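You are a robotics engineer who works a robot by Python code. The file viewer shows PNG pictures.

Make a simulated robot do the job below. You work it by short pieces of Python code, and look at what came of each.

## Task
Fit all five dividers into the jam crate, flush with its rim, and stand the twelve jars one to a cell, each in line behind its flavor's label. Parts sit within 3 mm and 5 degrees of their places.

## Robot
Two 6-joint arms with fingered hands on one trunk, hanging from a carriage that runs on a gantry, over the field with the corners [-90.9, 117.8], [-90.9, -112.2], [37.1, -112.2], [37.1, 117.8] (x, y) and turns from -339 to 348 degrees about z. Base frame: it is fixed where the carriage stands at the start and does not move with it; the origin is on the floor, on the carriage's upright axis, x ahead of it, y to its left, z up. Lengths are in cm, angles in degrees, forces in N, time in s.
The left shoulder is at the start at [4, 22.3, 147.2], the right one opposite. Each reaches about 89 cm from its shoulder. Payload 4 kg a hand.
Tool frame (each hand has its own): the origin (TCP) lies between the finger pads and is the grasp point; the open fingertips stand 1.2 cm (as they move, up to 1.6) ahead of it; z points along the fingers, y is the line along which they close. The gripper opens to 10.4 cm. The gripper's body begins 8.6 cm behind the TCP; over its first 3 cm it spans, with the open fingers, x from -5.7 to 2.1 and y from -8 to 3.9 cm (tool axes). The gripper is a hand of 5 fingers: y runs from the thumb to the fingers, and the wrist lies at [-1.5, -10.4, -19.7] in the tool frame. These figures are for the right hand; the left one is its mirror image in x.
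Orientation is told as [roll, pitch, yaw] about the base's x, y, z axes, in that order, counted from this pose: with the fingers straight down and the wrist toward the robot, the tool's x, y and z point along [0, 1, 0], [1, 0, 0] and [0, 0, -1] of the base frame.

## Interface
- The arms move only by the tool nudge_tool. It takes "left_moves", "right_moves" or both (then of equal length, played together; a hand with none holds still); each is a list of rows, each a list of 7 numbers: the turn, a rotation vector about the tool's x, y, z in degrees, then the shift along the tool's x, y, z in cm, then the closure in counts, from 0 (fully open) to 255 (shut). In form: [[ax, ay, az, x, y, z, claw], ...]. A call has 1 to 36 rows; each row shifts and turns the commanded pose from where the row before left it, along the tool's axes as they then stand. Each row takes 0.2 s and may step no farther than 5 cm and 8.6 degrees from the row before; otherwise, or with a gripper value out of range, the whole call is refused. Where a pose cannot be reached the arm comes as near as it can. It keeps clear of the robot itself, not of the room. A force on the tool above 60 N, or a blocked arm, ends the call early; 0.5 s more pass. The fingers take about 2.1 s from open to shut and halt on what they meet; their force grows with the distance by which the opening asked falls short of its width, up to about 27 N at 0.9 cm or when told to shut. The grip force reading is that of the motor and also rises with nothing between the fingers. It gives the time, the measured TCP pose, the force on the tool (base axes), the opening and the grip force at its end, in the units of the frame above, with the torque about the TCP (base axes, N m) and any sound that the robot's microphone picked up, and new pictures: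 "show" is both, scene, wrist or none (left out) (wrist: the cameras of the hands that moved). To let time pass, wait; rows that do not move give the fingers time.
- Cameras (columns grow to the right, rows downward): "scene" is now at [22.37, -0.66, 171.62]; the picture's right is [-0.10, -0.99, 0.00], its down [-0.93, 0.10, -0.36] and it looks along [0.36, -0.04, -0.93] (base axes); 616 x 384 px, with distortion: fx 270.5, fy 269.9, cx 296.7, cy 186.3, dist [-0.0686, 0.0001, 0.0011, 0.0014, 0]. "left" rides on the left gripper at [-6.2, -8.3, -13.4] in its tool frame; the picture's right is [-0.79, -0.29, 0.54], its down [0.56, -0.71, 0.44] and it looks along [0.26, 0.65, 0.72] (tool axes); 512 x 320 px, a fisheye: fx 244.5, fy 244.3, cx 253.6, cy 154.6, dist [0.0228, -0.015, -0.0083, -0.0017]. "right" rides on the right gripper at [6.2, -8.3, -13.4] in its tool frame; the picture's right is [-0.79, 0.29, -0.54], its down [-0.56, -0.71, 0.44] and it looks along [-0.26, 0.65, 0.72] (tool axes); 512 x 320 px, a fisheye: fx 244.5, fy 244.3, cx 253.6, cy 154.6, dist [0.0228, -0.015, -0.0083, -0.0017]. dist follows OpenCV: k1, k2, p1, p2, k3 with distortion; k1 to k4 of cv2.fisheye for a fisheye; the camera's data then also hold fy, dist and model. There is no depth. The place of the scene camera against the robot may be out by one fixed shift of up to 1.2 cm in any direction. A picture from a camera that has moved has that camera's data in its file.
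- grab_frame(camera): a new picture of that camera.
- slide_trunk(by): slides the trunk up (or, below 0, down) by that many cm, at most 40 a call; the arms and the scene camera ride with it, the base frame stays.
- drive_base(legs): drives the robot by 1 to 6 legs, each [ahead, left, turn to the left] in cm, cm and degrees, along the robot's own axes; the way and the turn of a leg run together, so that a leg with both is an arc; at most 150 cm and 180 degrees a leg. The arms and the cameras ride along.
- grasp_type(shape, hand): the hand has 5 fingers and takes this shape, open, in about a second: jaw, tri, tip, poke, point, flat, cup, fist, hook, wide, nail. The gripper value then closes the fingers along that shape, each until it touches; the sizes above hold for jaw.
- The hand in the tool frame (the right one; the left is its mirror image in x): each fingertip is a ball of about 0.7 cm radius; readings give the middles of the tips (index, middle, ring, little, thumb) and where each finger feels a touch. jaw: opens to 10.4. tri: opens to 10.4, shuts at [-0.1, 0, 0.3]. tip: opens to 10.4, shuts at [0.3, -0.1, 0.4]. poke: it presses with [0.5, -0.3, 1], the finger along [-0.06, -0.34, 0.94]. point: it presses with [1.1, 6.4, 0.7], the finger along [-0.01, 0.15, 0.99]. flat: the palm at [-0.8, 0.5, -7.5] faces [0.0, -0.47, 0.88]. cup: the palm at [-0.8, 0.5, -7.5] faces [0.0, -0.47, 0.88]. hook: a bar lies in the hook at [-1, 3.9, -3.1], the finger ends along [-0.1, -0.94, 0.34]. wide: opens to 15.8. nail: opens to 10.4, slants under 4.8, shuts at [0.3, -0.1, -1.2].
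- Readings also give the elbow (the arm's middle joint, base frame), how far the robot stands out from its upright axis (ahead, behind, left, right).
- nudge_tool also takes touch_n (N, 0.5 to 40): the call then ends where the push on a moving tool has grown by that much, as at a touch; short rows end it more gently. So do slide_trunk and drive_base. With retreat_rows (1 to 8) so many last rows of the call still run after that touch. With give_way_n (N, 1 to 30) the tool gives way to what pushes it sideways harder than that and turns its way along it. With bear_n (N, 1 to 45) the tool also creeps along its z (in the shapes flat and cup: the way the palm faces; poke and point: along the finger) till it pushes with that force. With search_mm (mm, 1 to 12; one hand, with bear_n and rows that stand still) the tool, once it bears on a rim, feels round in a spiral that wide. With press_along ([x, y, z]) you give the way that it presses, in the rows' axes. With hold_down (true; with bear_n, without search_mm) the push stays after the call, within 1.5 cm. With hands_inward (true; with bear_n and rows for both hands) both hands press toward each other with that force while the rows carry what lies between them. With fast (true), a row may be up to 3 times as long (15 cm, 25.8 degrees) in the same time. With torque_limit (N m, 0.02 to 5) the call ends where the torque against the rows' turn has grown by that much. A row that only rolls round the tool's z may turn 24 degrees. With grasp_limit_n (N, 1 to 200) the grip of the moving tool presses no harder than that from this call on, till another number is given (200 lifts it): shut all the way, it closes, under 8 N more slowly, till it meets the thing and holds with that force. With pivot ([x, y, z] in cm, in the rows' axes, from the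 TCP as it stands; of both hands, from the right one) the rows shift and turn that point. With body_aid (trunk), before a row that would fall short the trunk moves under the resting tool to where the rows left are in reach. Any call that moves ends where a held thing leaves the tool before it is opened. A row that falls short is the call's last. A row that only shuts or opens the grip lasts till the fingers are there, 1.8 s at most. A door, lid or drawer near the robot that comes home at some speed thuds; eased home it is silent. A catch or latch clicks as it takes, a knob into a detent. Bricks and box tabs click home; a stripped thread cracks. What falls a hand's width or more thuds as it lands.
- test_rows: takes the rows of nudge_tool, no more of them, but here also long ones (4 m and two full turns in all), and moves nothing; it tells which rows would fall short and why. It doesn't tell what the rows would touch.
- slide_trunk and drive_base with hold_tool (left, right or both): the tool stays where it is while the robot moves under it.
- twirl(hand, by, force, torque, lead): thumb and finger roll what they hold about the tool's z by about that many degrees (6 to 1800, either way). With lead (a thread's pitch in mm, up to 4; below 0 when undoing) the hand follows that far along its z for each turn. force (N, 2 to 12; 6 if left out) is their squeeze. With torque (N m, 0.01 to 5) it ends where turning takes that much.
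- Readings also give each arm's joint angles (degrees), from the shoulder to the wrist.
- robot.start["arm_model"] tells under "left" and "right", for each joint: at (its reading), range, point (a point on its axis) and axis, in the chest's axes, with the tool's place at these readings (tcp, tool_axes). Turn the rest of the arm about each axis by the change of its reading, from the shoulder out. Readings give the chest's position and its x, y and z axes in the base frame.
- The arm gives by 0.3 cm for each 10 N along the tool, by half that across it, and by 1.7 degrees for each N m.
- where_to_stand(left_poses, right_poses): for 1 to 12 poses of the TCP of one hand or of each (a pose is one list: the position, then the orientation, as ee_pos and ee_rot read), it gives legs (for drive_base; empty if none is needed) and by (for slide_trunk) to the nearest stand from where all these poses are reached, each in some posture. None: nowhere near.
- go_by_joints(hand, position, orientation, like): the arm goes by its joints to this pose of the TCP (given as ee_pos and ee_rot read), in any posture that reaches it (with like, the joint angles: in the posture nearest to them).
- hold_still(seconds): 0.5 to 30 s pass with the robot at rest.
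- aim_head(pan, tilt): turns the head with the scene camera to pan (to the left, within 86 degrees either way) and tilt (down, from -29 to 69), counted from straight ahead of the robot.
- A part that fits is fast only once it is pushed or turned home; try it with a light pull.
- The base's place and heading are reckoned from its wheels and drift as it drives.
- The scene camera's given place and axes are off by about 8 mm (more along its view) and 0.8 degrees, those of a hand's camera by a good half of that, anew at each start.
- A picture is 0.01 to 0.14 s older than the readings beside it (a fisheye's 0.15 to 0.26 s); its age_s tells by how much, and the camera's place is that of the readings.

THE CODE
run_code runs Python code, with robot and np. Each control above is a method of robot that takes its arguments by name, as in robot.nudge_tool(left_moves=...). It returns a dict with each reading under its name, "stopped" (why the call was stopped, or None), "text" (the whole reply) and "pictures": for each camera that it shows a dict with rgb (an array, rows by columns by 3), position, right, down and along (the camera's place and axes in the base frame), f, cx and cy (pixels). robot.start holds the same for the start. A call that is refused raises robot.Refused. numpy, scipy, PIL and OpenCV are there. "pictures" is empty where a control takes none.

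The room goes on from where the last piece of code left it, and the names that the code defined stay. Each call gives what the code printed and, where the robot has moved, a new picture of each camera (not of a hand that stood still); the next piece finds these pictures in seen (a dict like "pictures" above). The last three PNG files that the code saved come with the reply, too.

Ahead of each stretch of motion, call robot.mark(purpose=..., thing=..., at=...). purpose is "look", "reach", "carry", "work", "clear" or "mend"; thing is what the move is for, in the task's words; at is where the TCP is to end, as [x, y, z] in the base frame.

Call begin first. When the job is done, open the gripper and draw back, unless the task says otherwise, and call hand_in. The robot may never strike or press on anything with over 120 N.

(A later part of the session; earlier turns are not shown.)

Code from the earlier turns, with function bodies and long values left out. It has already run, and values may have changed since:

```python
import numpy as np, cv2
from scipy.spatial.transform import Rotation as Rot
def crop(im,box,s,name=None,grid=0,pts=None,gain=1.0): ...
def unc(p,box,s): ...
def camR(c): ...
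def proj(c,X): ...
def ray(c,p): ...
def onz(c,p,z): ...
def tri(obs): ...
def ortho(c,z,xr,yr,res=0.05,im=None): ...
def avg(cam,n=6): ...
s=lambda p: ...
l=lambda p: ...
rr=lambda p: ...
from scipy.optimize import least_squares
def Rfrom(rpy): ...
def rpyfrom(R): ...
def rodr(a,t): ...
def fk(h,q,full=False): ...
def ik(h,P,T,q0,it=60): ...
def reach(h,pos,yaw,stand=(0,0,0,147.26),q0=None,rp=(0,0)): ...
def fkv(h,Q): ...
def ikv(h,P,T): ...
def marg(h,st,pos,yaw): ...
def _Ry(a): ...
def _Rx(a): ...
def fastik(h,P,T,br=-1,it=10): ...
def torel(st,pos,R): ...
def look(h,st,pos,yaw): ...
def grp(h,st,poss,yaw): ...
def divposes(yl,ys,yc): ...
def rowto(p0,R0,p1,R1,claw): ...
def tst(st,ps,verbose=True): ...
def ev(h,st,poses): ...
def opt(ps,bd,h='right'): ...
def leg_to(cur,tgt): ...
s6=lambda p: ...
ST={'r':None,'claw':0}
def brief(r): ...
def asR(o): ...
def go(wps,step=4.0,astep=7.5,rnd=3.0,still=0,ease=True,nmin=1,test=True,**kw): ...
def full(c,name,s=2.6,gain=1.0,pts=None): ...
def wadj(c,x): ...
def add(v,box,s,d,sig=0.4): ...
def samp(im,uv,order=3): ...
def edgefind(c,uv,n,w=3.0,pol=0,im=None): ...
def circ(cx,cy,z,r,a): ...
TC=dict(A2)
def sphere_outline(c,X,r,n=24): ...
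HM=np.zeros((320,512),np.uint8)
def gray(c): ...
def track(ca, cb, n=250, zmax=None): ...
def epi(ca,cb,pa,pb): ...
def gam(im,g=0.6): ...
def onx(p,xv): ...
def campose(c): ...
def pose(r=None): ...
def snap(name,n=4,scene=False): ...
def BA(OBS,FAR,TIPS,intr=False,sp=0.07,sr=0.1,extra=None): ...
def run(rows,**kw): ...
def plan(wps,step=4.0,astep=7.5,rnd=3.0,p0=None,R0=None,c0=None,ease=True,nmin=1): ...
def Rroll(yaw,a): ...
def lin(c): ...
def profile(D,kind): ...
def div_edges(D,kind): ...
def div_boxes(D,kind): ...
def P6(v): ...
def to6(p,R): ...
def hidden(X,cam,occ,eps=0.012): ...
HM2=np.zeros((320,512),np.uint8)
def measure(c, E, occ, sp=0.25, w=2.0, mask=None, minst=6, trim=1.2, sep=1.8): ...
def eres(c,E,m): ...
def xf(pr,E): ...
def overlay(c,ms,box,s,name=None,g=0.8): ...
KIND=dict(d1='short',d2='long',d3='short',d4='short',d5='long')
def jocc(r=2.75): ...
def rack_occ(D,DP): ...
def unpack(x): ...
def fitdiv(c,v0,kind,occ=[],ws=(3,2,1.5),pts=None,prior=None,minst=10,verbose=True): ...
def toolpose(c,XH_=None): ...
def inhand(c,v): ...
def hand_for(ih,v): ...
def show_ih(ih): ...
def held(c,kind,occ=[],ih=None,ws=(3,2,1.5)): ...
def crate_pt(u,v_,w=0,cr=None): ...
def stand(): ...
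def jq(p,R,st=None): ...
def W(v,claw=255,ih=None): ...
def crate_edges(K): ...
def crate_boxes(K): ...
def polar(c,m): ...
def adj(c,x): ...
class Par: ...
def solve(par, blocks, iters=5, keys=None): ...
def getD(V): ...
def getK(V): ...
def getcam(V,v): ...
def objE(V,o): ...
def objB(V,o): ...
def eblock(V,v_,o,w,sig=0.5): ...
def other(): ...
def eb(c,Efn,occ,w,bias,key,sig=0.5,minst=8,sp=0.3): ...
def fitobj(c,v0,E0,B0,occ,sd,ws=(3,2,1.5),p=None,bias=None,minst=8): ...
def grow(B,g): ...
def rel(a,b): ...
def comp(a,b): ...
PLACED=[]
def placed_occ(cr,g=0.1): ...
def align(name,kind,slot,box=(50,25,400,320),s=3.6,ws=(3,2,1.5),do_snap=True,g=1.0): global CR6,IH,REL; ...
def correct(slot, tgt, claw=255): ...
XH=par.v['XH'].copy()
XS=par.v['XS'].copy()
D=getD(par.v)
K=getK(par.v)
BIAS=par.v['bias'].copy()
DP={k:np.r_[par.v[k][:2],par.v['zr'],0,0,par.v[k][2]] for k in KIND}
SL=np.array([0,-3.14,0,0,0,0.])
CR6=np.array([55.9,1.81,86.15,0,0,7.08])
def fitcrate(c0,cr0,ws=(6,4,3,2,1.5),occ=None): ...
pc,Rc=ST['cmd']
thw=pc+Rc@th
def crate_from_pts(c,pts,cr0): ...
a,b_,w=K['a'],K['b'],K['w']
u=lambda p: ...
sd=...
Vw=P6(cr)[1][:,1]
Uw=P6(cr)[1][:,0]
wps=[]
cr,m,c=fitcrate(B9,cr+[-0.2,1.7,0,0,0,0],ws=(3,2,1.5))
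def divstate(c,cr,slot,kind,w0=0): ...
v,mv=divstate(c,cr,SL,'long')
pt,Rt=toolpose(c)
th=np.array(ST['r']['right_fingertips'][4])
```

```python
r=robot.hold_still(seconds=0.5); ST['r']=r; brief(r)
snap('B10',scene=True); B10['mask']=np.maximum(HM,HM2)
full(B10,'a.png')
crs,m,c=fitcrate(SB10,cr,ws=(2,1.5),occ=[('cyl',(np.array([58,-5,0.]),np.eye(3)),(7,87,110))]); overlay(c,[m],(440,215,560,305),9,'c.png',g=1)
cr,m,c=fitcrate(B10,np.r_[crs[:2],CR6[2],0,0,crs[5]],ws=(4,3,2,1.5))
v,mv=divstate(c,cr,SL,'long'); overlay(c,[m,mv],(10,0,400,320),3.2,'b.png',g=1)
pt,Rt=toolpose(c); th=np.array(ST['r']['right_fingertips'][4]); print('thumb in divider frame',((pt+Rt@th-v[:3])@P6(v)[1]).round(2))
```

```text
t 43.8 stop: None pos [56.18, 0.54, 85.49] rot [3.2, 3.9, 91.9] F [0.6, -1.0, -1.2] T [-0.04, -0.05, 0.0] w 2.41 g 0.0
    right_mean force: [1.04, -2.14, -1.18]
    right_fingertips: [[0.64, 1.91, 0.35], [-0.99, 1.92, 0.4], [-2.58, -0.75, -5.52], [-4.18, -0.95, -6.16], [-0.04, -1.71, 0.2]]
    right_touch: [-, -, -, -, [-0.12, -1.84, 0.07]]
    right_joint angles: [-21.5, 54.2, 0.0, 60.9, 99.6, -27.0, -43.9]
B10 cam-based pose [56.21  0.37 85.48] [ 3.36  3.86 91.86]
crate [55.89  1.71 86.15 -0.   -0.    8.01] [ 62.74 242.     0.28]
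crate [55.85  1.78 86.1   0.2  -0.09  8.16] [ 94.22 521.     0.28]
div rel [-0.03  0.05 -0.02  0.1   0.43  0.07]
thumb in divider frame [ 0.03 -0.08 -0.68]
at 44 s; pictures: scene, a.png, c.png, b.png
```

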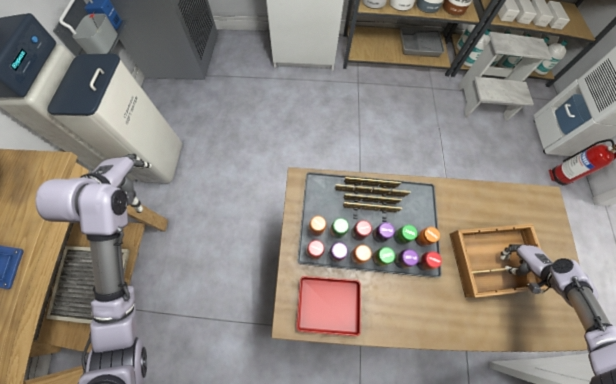

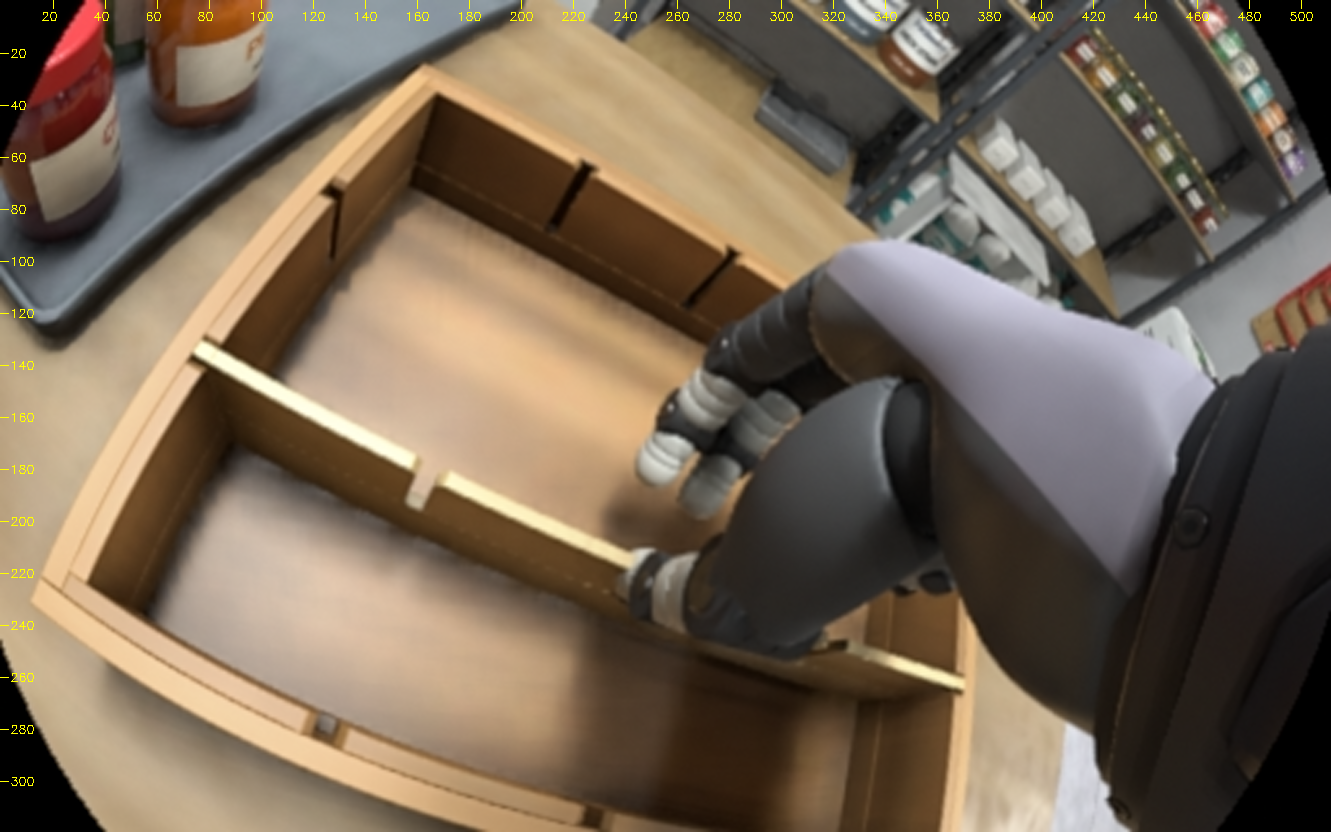

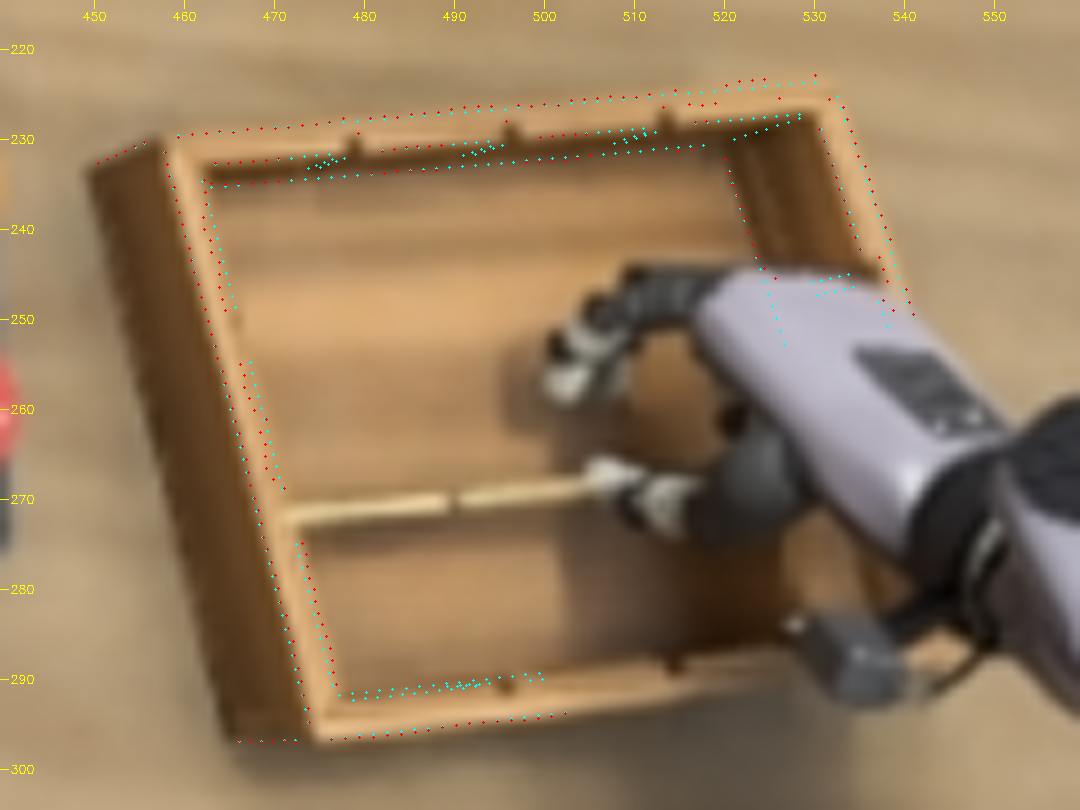

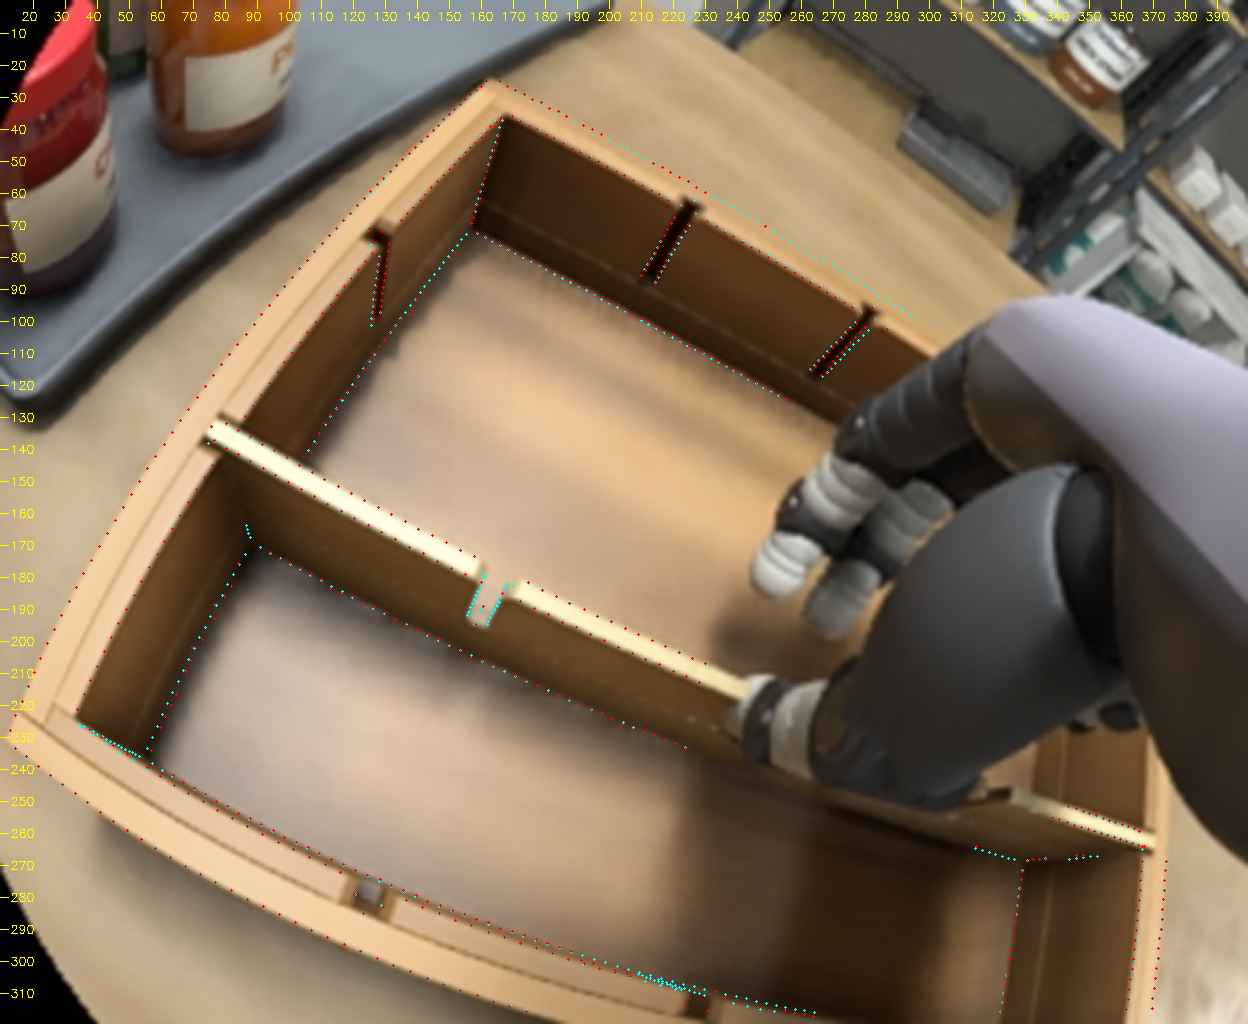

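```python
ST['cmd']=(np.array([56.12,0.5,85.4]),Rfrom([3.3,4.0,91.9])); pc,Rc=ST['cmd']; Vw=P6(cr)[1][:,1]; Zw=np.array([0,0,1.])
robot.mark(purpose='mend',thing='long divider',at=[56.2,-0.4,84.2])
go([(pc-Vw*0.25-Zw*0.4,Rc,195),(pc-Vw*0.9-Zw*1.2,Rc,195)],step=0.25,rnd=0,ease=False,still=2,touch_n=28)
snap('B11',n=2); B11['mask']=np.maximum(HM,HM2)
cr,m,c=fitcrate(B11,cr,ws=(5,4,3,2,1.5))
v,mv=divstate(c,cr,SL,'long'); overlay(c,[m,mv],(10,0,400,320),3.2,'b.png',g=1)
pt,Rt=toolpose(c); th=np.array(ST['r']['right_fingertips'][4]); print('thumb in divider frame',((pt+Rt@th-v[:3])@P6(v)[1]).round(2))
```

```text
t 46.3 stop: None pos [56.06, -0.43, 84.31] rot [3.4, 3.9, 91.9] F [1.2, 0.6, 1.0] T [0.01, -0.03, 0.01] w 2.89 g 0.1
    right_mean force: [-0.5, 3.47, 5.03]
    right_fingertips: [[0.64, 1.91, 0.35], [-0.99, 1.92, 0.4], [-2.58, -0.75, -5.52], [-4.18, -0.95, -6.16], [-0.12, -2.95, 0.24]]
    right_joint angles: [-19.9, 52.7, 0.0, 57.6, 102.2, -27.8, -48.9]
    right joints allow a turn about the tool's z of: [0.0, -20.0]
    cmd [56.25 -0.39 84.2 ] [ 3.3  4.  91.9]
B11 cam-based pose [56.21 -0.41 84.34] [ 3.39  3.88 91.78]
crate [55.84  1.73 86.14  0.15 -0.12  8.15] [ 84.   493.     0.28]
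div rel [-0.06 -0.02 -0.    0.8   0.19 -0.05]
thumb in divider frame [-0.1  -1.99 -1.8 ]
at 46 s; pictures: scene, right, b.png
```

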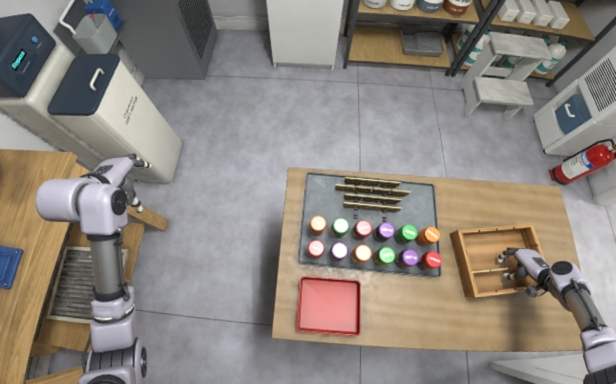

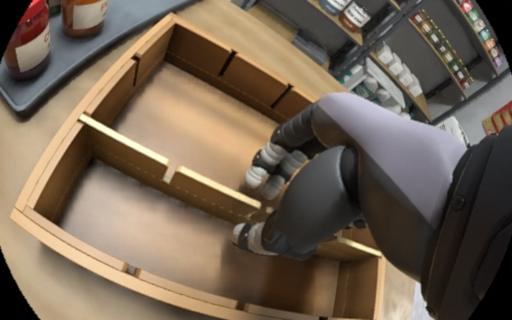

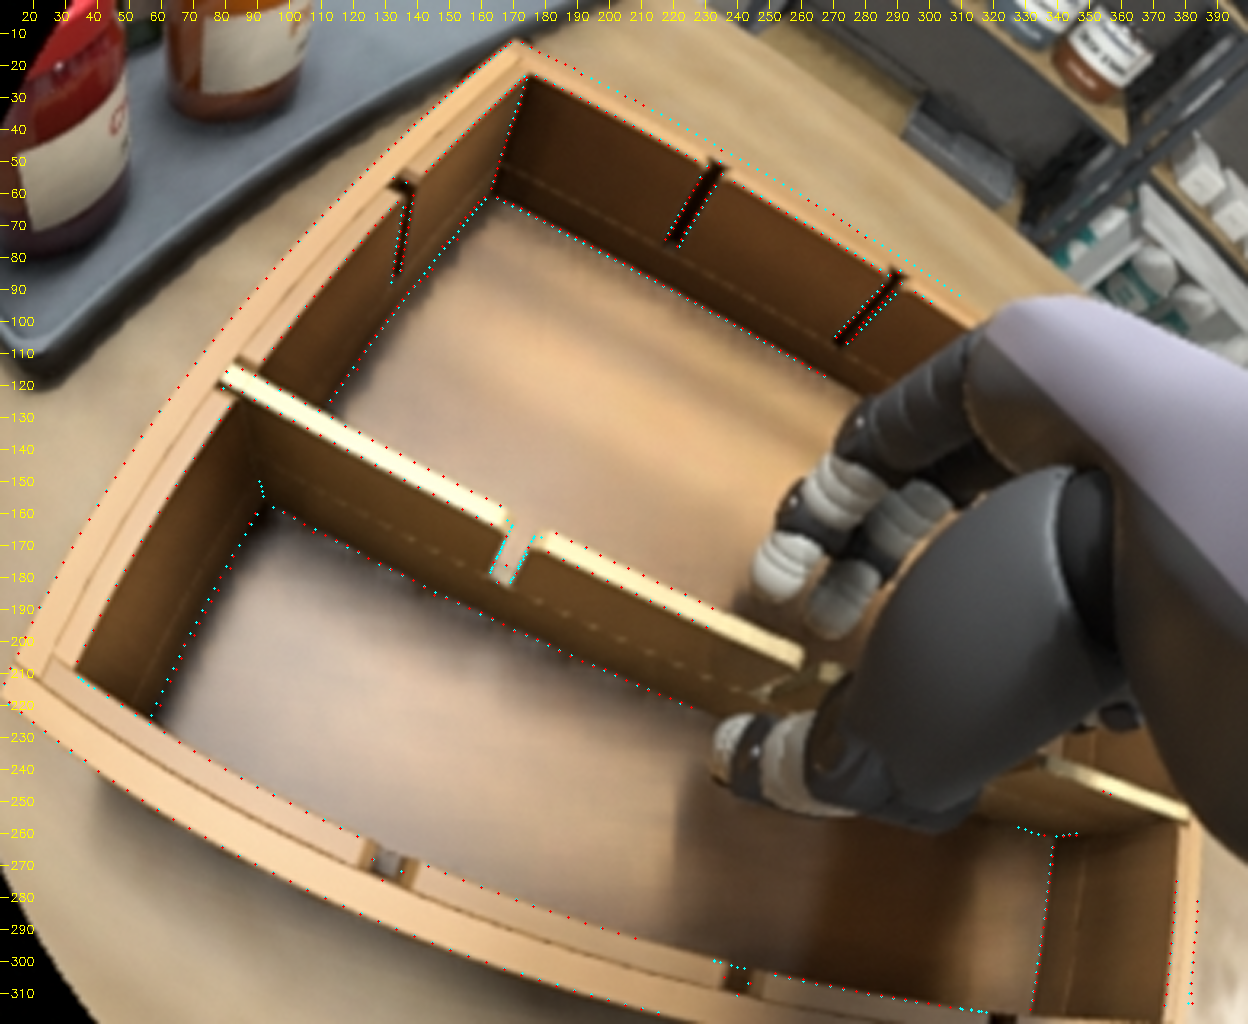

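```python
CR6=np.array([55.85,1.75,86.13,0,0,8.15])
def jpath(path=None,st=None,show=True):
    path=path or ST['path']; st=st or stand()
    P,T=torel(np.tile(st,(len(path),1)),np.array([p for p,R in path]),np.array([R for p,R in path])); Q,m=fastik('right',P,T,it=25)
    if show:
        for (p,R),q,mm in zip(path,Q,m): print(p.round(1),q.round(0),round(mm))
    return Q,m
def rack_pose(k,u,y0=-0.15,z=0,rho=-5):
    p,R=P6(DP[k]); return p+R@np.array([u,y0,z]),Rroll(90+DP[k][5],rho)
pc,Rc=ST['cmd']; ph,Rh=rack_pose('d2',2.2,z=1.35)
wps=[(pc+[0,0.3,4.5],Rc,195),([46,9,92],Rroll(91,6),215),([24,20.5,91.5],Rroll(89,-2),232),(ph+[0.8,0,2.2],Rh,232),(ph,Rh,232)]
rows=plan(wps,step=3.8); jpath(); print(len(rows))
```

```text
[56.2 -0.3 85.4] [-23.  55.  61. 102. -26. -45.] 18
[55.9  0.1 87.6] [-29.  58.  68.  99. -23. -37.] 15
[54.2  1.7 89.4] [-32.  60.  76.  85. -20. -19.] 12
[51.6  4.  90.2] [-31.  58.  81.  66. -23.  -3.] 15
[49.   6.3 91. ] [-27.  55.  85.  55. -28.   6.] 20
[46.3  8.6 91.7] [-23.  52.  87.  47. -34.  11.] 23
[43.3 10.4 91.9] [-19.  47.  89.  40. -39.  13.] 28
[40.2 12.  91.9] [-15.  42.  90.  34. -42.  15.] 33
[37.  13.7 91.8] [-12.  36.  91.  28. -45.  15.] 37
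[33.8 15.4 91.7] [ -8.  31.  91.  22. -48.  15.] 40
[30.7 17.  91.7] [ -5.  25.  90.  17. -49.  14.] 41
[27.5 18.7 91.6] [ -2.  20.  88.  12. -50.  14.] 42
[24.3 20.2 91.4] [  1.  15.  86.   6. -49.  14.] 41
[21.1 21.4 90.6] [  4.  10.  83.   1. -47.  14.] 39
[17.9 22.3 89.4] [  6.   5.  78.  -5. -43.  16.] 35
[16.1 22.8 88.1] [  7.   3.  73.  -9. -40.  17.] 32
[15.7 22.8 86.9] [  8.   2.  70. -10. -37.  18.] 29
17
at 46 s; pictures: none, as the robot has not moved
```

```python
robot.mark(purpose='reach',thing='long divider',at=[15.7,22.75,85.3])
go(wps,step=3.8,still=2); snap('C1')
def rackfit(c0,ks,ws=(3,2,1.5),occ=[]):
    # view correction from the dividers still in the rack; returns the corrected camera
    P=Par(); P.add('v',np.zeros(6),[.12]*3+[.2]*3); c1=adj(c0,XH)
    for w in ws:
        c=wadj(c1,P.v['v']); o=[('box',P6(DP[k]),div_boxes(D,KIND[k])) for k in ks]+jocc(2.8)+occ; bl=[]; ms=[]
        for k in ks:
            E=xf(P6(DP[k]),div_edges(D,KIND[k])); m=measure(c,E,o,w=w,sp=0.4,minst=8,sep=2.2); pl=polar(c,m); ms.append(m)
            bl.append((lambda V,E=E,m=m,pl=pl:(eres(wadj(c1,V['v']),E,m)-BIAS[0]*pl)/0.5,['v']))
        q=solve(P,bl,iters=4)
    c=wadj(c1,P.v['v']); print('view',P.v['v'].round(2),np.round(q,2)); return c,ms
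c,ms=rackfit(C1,['d1','d2','d3','d4']); overlay(c,ms,(60,40,400,320),3.6,'a.png')
pt,Rt=toolpose(c); print('tool in d2 frame',((pt-DP['d2'][:3])@P6(DP['d2'])[1]).round(2),rpyfrom(Rt).round(2))
print(((pt+np.array(ST['r']['right_fingertips'])[[0,1,4]]@Rt.T-DP['d2'][:3])@P6(DP['d2'])[1]).round(2))
tc=adj(TC,XH)
for nm,ps_ in (('A2 thumb',[(247,221),(254,226),(284,230)]),): print([onx(p,-0.04) for p in ps_])
print([onx(p,-0.98) for p in [(268.5,194.3),(281,176),(303,154)]])
```

```text
t 50.2 stop: None pos [15.52, 22.82, 87.33] rot [0.0, -5.2, 88.7] F [-0.2, 0.2, -0.5] T [-0.02, -0.03, -0.01] w 0.96 g 0.0
    right_mean force: [-0.09, 0.32, -0.77]
    right_fingertips: [[0.77, 1.21, 0.38], [-1.09, 1.2, 0.43], [-2.58, -0.75, -5.52], [-4.2, -1.06, -6.12], [-0.01, -1.13, 0.31]]
    right_joint angles: [7.7, 2.3, 0.0, 71.4, -9.7, -38.2, 17.8]
    right joints allow a turn about the tool's z of: [100.0, -100.0]
    cmd [15.72 22.75 86.91] [ 0.   -5.   88.38]
C1 cam-based pose [15.7  22.73 87.26] [ 0.16 -5.04 88.6 ]
view [ 0.12 -0.15 -0.08 -0.04 -0.05 -0.02] [130.12 580.     0.26]
tool in d2 frame [ 2.19 -0.21  1.73] [ 0.01 -5.17 88.53]
[[ 1.42  1.03  1.46]
 [ 3.28  1.03  1.41]
 [ 2.21 -1.31  1.32]]
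[array([-0.04, -1.51,  0.4 ]), array([-0.04, -2.24, -0.88]), array([-0.04, -3.36, -4.3 ])]
[array([-0.98,  1.39,  0.28]), array([-0.98,  2.71, -0.83]), array([-0.98,  3.7 , -3.14])]
at 50 s; pictures: scene, right, a.png
```

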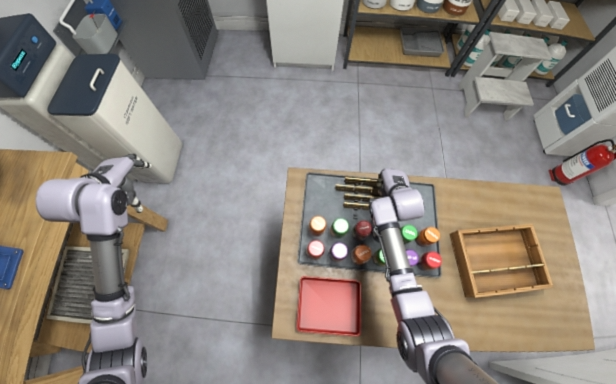

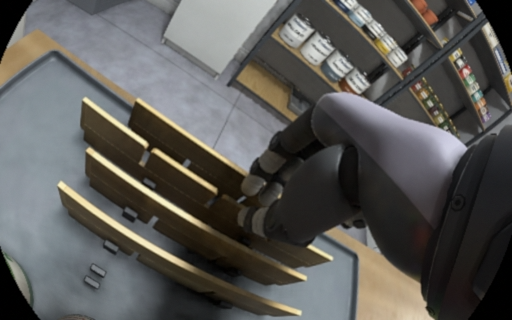

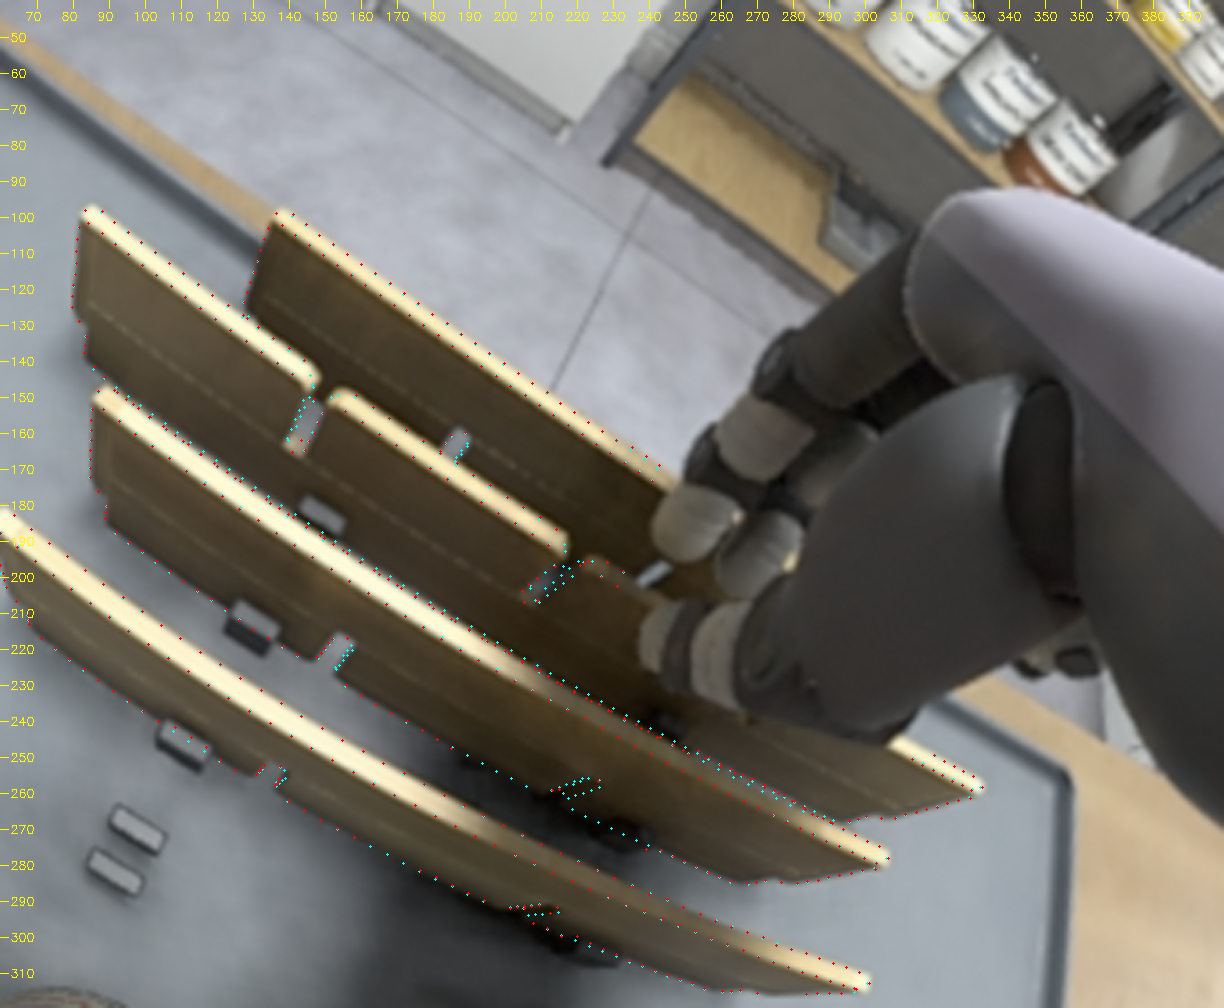

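```python
pc,Rc=ST['cmd']
rows=plan([(pc+[0,-0.03,-1.5],Rc,232)],step=0.5,ease=False)+[[*w[:6],232] for w in plan([(pc+[0,-0.03,-2.0],Rc,232)],step=0.13,ease=False,p0=pc+[0,-0.03,-1.5],R0=Rc)]+[[0]*6+[232]]
run(rows,touch_n=2); snap('C2')
c,ms=rackfit(C2,['d1','d2','d3','d4']); overlay(c,ms,(60,40,400,320),3.6,'a.png')
def tipsrel(c,v):
    pt,Rt=toolpose(c); p,R=P6(v); o=((pt+np.array(ST['r']['right_fingertips'])[[0,1,4]]@Rt.T-p)@R); print('tool',((pt-p)@R).round(2),'tips',o.round(2).tolist()); return o
tipsrel(c,DP['d2'])
```

```text
t 52.2 stop: None pos [15.5, 22.78, 85.05] rot [0.0, -5.1, 88.7] F [0.2, 0.3, 0.5] T [0.04, 0.02, 0.01] w 0.96 g 0.0
    right_fingertips: [[0.77, 1.21, 0.38], [-1.09, 1.2, 0.43], [-2.58, -0.75, -5.52], [-4.2, -1.06, -6.12], [-0.01, -1.13, 0.31]]
    right_joint angles: [8.9, 2.1, 0.0, 65.2, -11.2, -33.3, 19.4]
    right joints allow a turn about the tool's z of: [90.0, -90.0]
    cmd [15.72 22.72 84.91] [ 0.   -5.   88.38]
C2 cam-based pose [15.73 22.69 84.92] [ 0.08 -5.03 88.5 ]
view [-0.16 -0.1   0.   -0.09 -0.03  0.21] [117.43 502.     0.52]
tool [ 2.14 -0.28 -0.45] tips [[1.37, 0.96, -0.72], [3.23, 0.96, -0.77], [2.15, -1.38, -0.85]]
at 52 s; pictures: scene, right, a.png
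```

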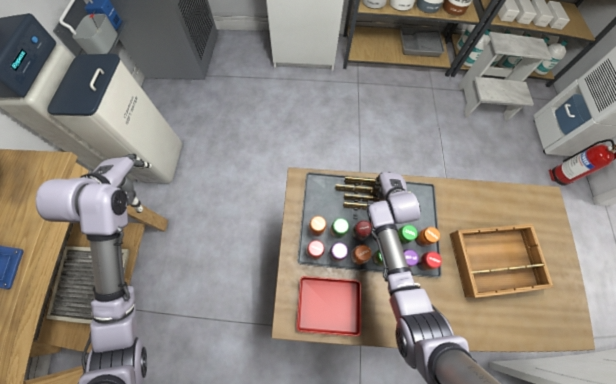

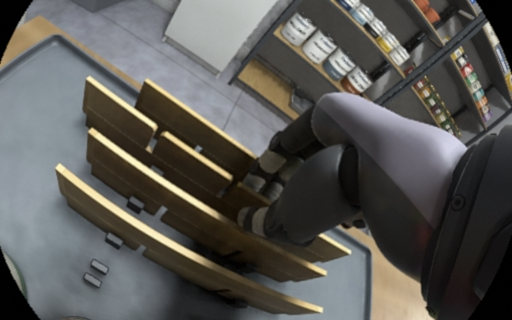

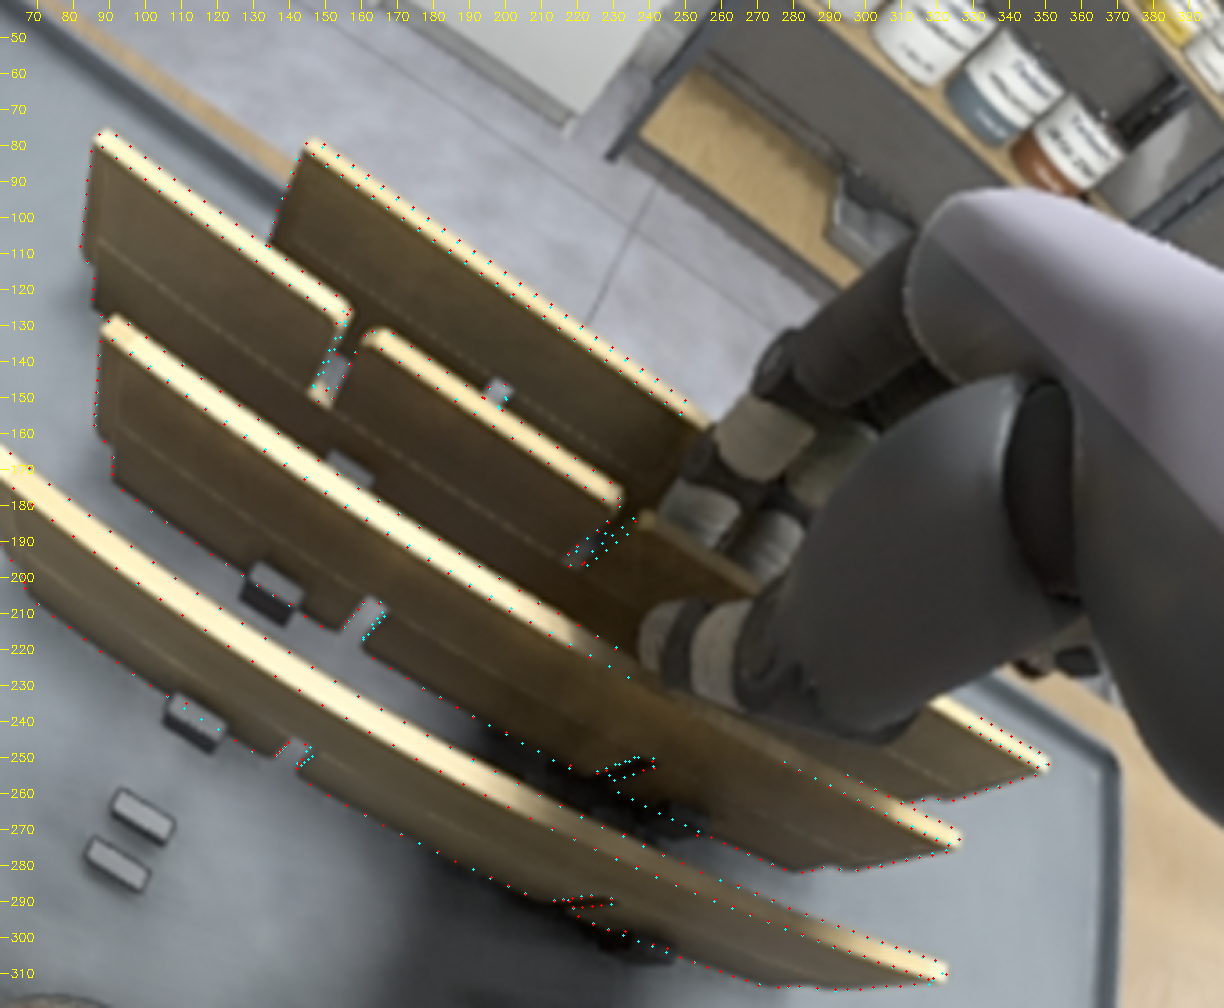

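```python
run([[0]*6+[255],[0]*6+[255]],grasp_limit_n=9)
robot.mark(purpose='carry',thing='long divider',at=[57.6,5.1,85.8])
pc,Rc=ST['cmd']
go([(pc+[0,0.05,0.6],Rc,255),(pc+[0,0.22,2.4],Rc,255)],step=0.8,ease=False,rnd=0,still=1,touch_n=6); snap('C3')
c=adj(C3,XH); pt,Rt=toolpose(c)
v0=DP['d2']+[0,0.05,2.3,0,0,0]
occ=[('box',P6(DP[k]),grow(div_boxes(D,KIND[k]),0.1)) for k in('d1','d3','d4')]
v,sd,m,q=fitobj(c,v0,div_edges(D,'long'),div_boxes(D,'long'),occ,[.5,.5,.5,8,3,3],ws=(5,4,3,2,1.5)); print(v.round(2),np.round(q,2)); IH=inhand(c,v); show_ih(IH); tipsrel(c,v); overlay(c,[m],(60,40,400,320),3.6,'a.png')
```

```text
t 53.3 stop: None pos [15.5, 22.79, 85.05] rot [0.0, -5.2, 88.7] F [-0.1, 0.0, 0.9] T [0.02, -0.02, 0.02] w 0.01 g 9.0
    right_mean force: [0.28, 1.05, 0.13]
    right_fingertips: [[0.61, 0.77, 0.33], [-0.93, 0.65, 0.33], [-2.63, -0.68, -5.9], [-4.22, -0.89, -6.43], [0.05, -0.69, 0.39]]
    right_touch: [[0.59, 0.26, 0.55], [-1.02, 0.16, 0.43], -, -, [-0.05, -0.22, 0.27]]
    right_joint angles: [8.9, 2.1, 0.0, 65.2, -11.2, -33.3, 19.4]
    right joints allow a turn about the tool's z of: [90.0, -90.0]
    cmd [15.72 22.72 84.91] [ 0.   -5.   88.38]
t 54.8 stop: None pos [15.58, 22.95, 87.5] rot [0.0, -5.2, 88.7] F [-0.3, 0.1, -0.3] T [0.0, -0.01, 0.01] w 0.01 g 8.6
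    right_fingertips: [[0.61, 0.77, 0.33], [-0.93, 0.65, 0.33], [-2.71, -0.57, -6.52], [-4.27, -0.81, -6.99], [0.09, -0.82, 0.32]]
    right_touch: [[0.59, 0.2, 0.36], [-0.95, 0.22, 0.3], -, -, [0.07, -0.08, 0.3]]
    right_joint angles: [7.6, 2.3, 0.0, 71.9, -9.6, -38.6, 17.7]
    right joints allow a turn about the tool's z of: [100.0, -100.0]
    cmd [15.72 22.94 87.31] [ 0.   -5.   88.38]
C3 cam-based pose [15.71 22.77 87.48] [ 0.14 -5.1  88.58]
[13.59 22.72 88.01  1.35  0.19 -1.44] [ 11.84 225.     0.15]
in hand [ 2.12 -0.05 -0.53] [-3.75  0.05 -0.04]
tool [ 2.12  0.09 -0.52] tips [[1.51, 0.87, -0.8], [3.05, 0.76, -0.81], [2.03, -0.71, -0.9]]
at 55 s; pictures: scene, right, a.png
```

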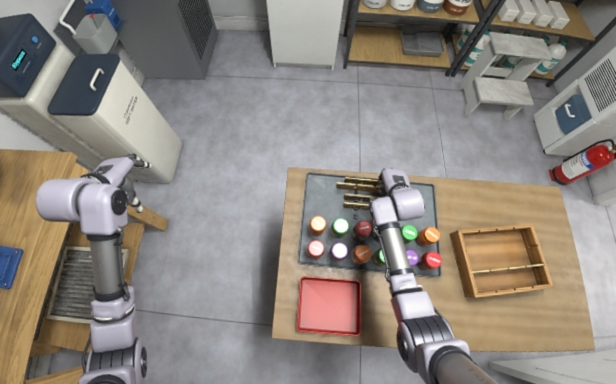

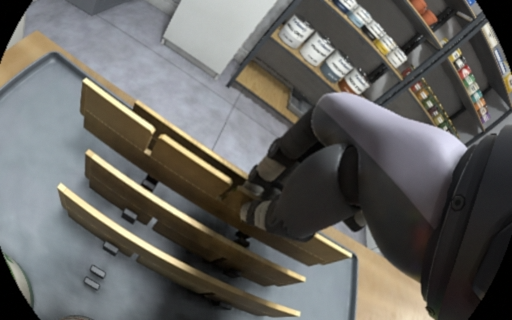

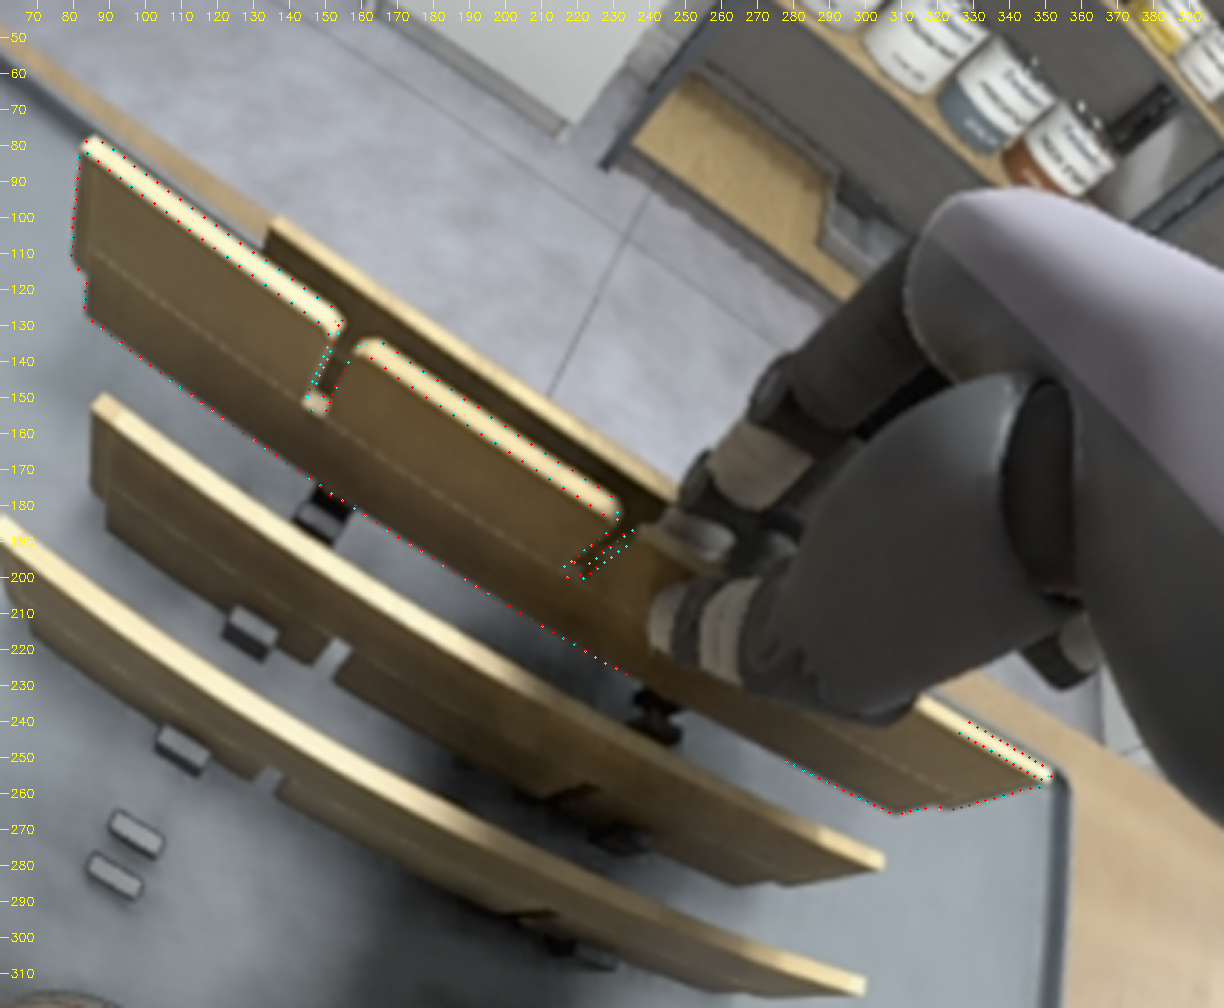

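```python
SL2=np.array([0,3.14,0,0,0,0.])
wps=[W([14.2,22.8,91.3,0,0,-1.5]),W([24,22,93,0,0,0]),W([44,14,93.8,-3,0,5]),W(comp(CR6,SL2+[-1,0.6,7.3,0,0,0])),W(comp(CR6,SL2+[0,0,5.9,0,0,0]))]
rows=plan(wps,step=3.5); Q,m=jpath(); print(abs(np.diff(Q,axis=0)).max(0))
```

```text
[15.9 22.9 88.4] [  8.   2.  74.  -9. -41.  17.] 33
[16.9 22.8 90.1] [  7.   4.  78.  -6. -45.  15.] 37
[19.5 22.6 91.3] [  6.   8.  82.  -1. -48.  14.] 40
[22.8 22.3 91.9] [  4.  13.  84.   4. -48.  13.] 40
[26.  21.9 92.4] [  3.  18.  85.  10. -48.  12.] 40
[29.2 20.9 92.6] [  0.  23.  86.  15. -47.  11.] 39
[32.3 19.7 92.7] [ -2.  28.  87.  21. -46.  10.] 38
[35.4 18.5 92.8] [ -5.  33.  87.  27. -43.   9.] 35
[38.5 17.2 93. ] [ -8.  38.  86.  33. -41.   8.] 33
[41.6 16.  93.1] [-10.  43.  85.  40. -38.   5.] 30
[44.6 14.8 93.2] [-13.  47.  84.  48. -35.   1.] 27
[47.4 13.1 93.2] [-17.  52.  82.  56. -30.  -3.] 22
[50.  11.  93.1] [-22.  56.  81.  66. -25.  -9.] 17
[52.6  8.9 93. ] [-26.  61.  79.  81. -20. -20.] 12
[55.1  6.8 92.8] [-29.  64.  75. 103. -19. -40.] 11
[56.8  5.5 92.4] [-28.  65.  69. 118. -21. -55.] 10
[57.5  5.2 91.5] [-25.  63.  65. 119. -24. -59.] 12
[ 4.92575048  5.10870304  5.68810306 22.61900916  5.48704739 19.81336381]
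at 55 s; pictures: none, as the robot has not moved
```

```python
go(wps,step=3.0,still=1)
align('C4','long',SL2,box=(20,20,400,320),s=3.3,ws=(4,3,2,1.5))
```

```text
t 59.0 stop: None pos [57.81, 5.46, 91.61] rot [0.1, -3.7, 97.8] F [-0.2, -0.5, 0.5] T [0.01, -0.02, 0.01] w 0.14 g 9.2
    right_fingertips: [[0.61, 0.77, 0.33], [-0.93, 0.65, 0.33], [-2.64, -0.41, -6.55], [-4.22, -0.64, -7.04], [0.0, -0.82, 0.21]]
    right_touch: [[0.6, 0.14, 0.32], [-1.01, 0.12, 0.26], -, -, [-0.05, -0.17, 0.34]]
    right_joint angles: [-23.6, 62.8, 0.0, 63.3, 119.0, -25.3, -59.9]
    right joints allow a turn about the tool's z of: [0.0, -30.0]
    cmd [57.49  5.24 91.51] [-0.05 -3.75 98.19]
C4 cam-based pose [57.87  5.3  91.59] [ 0.07 -3.75 98.03]
in hand [ 2.16 -0.05 -0.49] [-2.13  0.62 -1.48]
crate [55.97  1.69 85.96 -0.02 -0.3   8.2 ] q [ 78.81 346.     0.35] | div sd [0.01 0.01 0.02 0.13 0.09 0.06] [125.22 205.     0.83]
REL to seat [ 0.27  0.08  6.12  1.62  1.08 -1.6 ]
 tab bottoms [[-12.57, 0.54, 2.85], [12.98, -0.18, 2.37]] nominal 12.78  low corners [[-12.11, 0.57, 1.37], [12.46, -0.12, 0.9]] 12.29
at 59 s; pictures: scene, right, a.png
```

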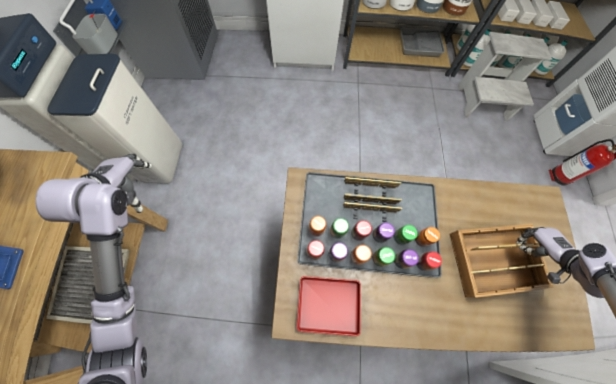

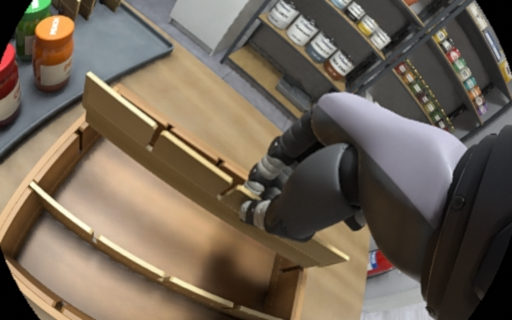

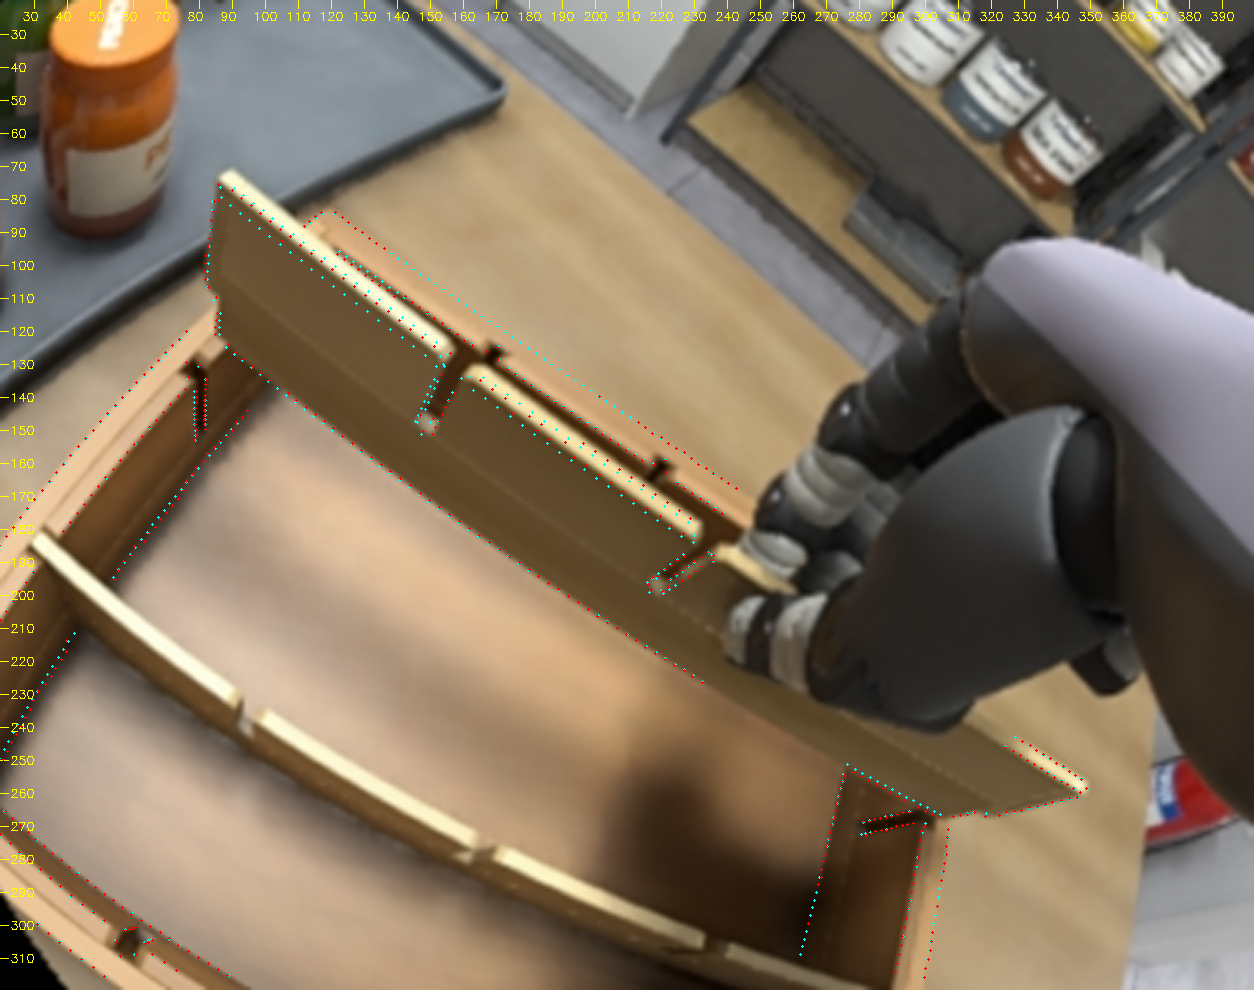

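```python
def score(c,v,E0,m):
    r_=eres(c,xf(P6(v),E0),m)-BIAS[0]*polar(c,m); return float((np.exp(-(r_/0.4)**2)*np.minimum(m[4],40)/40).sum())
def fitmulti(c,v0,kind,occ,sd,starts=None,ws=(3,2,1.5)):
    E0=div_edges(D,kind); B=div_boxes(D,kind); best=None
    for d in starts or [(0,0,0),(0,0,1.3),(0,0,-1.3),(0.2,0,0),(-0.2,0,0),(0,3,0),(0,-3,0)]:
        v,sdv,m,q=fitobj(c,comp(v0,np.array([0,d[0],0,d[1],0,d[2]])),E0,B,occ,sd,ws=ws,p=v0); s=score(c,v,E0,m)
        if best is None or s>best[0]: best=(s,v,sdv,m,q)
    return best[1:]
def align(name,kind,slot,box=(20,20,400,320),s=3.3,ws=(3,2,1.5),do_snap=True,g=1.0):
    global IH,CR6,REL
    c0=snap(name) if do_snap else globals()[name]; c=adj(c0,XH); pt,Rt=toolpose(c); v=to6(pt+Rt@IH[0],Rt@IH[1]); cr=CR6.copy()
    Bd=div_boxes(D,kind); Bc=crate_boxes(K)
    v,sdv,mv,qv=fitmulti(c,v,kind,[('box',P6(cr),grow(Bc,0.05))]+placed_occ(cr),[.3,.15,.15,3,3,3],ws=ws)
    Ec=crate_edges(K)
    cr,sdc,mc,qc=fitobj(c,cr,Ec,Bc,[('box',P6(v),grow(Bd,0.2))]+placed_occ(cr,0.15),[.3,.3,.15,.15,.15,1],ws=ws,p=np.r_[CR6[:3],0,0,CR6[5]])
    IH=inhand(c,v); show_ih(IH); REL=rel(comp(cr,slot),v); ST['crv']=cr; ST['c']=c
    print('crate',cr.round(2),'sd',sdc.round(2),'q',np.round(qc,2),'| div sd',sdv.round(2),np.round(qv,2)); print('REL to seat',REL.round(2))
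    L=D['L']-(0 if kind=='long' else D['p']/2)
    print(' tab bottoms',xf(P6(REL),np.array([[-L,0,-D['Ht']],[L,0,-D['Ht']]])).round(2).tolist(),'nominal',round(L,2),' low corners',xf(P6(REL),np.array([[-L+D['tab'],0,-D['H']],[L-D['tab'],0,-D['H']]])).round(2).tolist(),round(L-D['tab'],2))
    overlay(c,[mc,mv],box,s,'a.png',g=g); return REL
align('C4','long',SL2,do_snap=False)
```

```text
in hand [ 2.13 -0.01 -0.59] [-3.51  1.46 -1.46]
crate [55.98  1.69 85.96 -0.03 -0.24  8.2 ] sd [0.01 0.01 0.01 0.08 0.06 0.03] q [ 61.32 329.     0.35] | div sd [0.01 0.01 0.01 0.1  0.08 0.05] [ 17.7  237.     0.17]
REL to seat [ 0.28  0.11  6.22  0.26  1.86 -1.53]
 tab bottoms [[-12.6, 0.47, 3.12], [12.94, -0.21, 2.29]] nominal 12.78  low corners [[-12.16, 0.47, 1.63], [12.4, -0.19, 0.83]] 12.29
at 59 s; pictures: a.png
```

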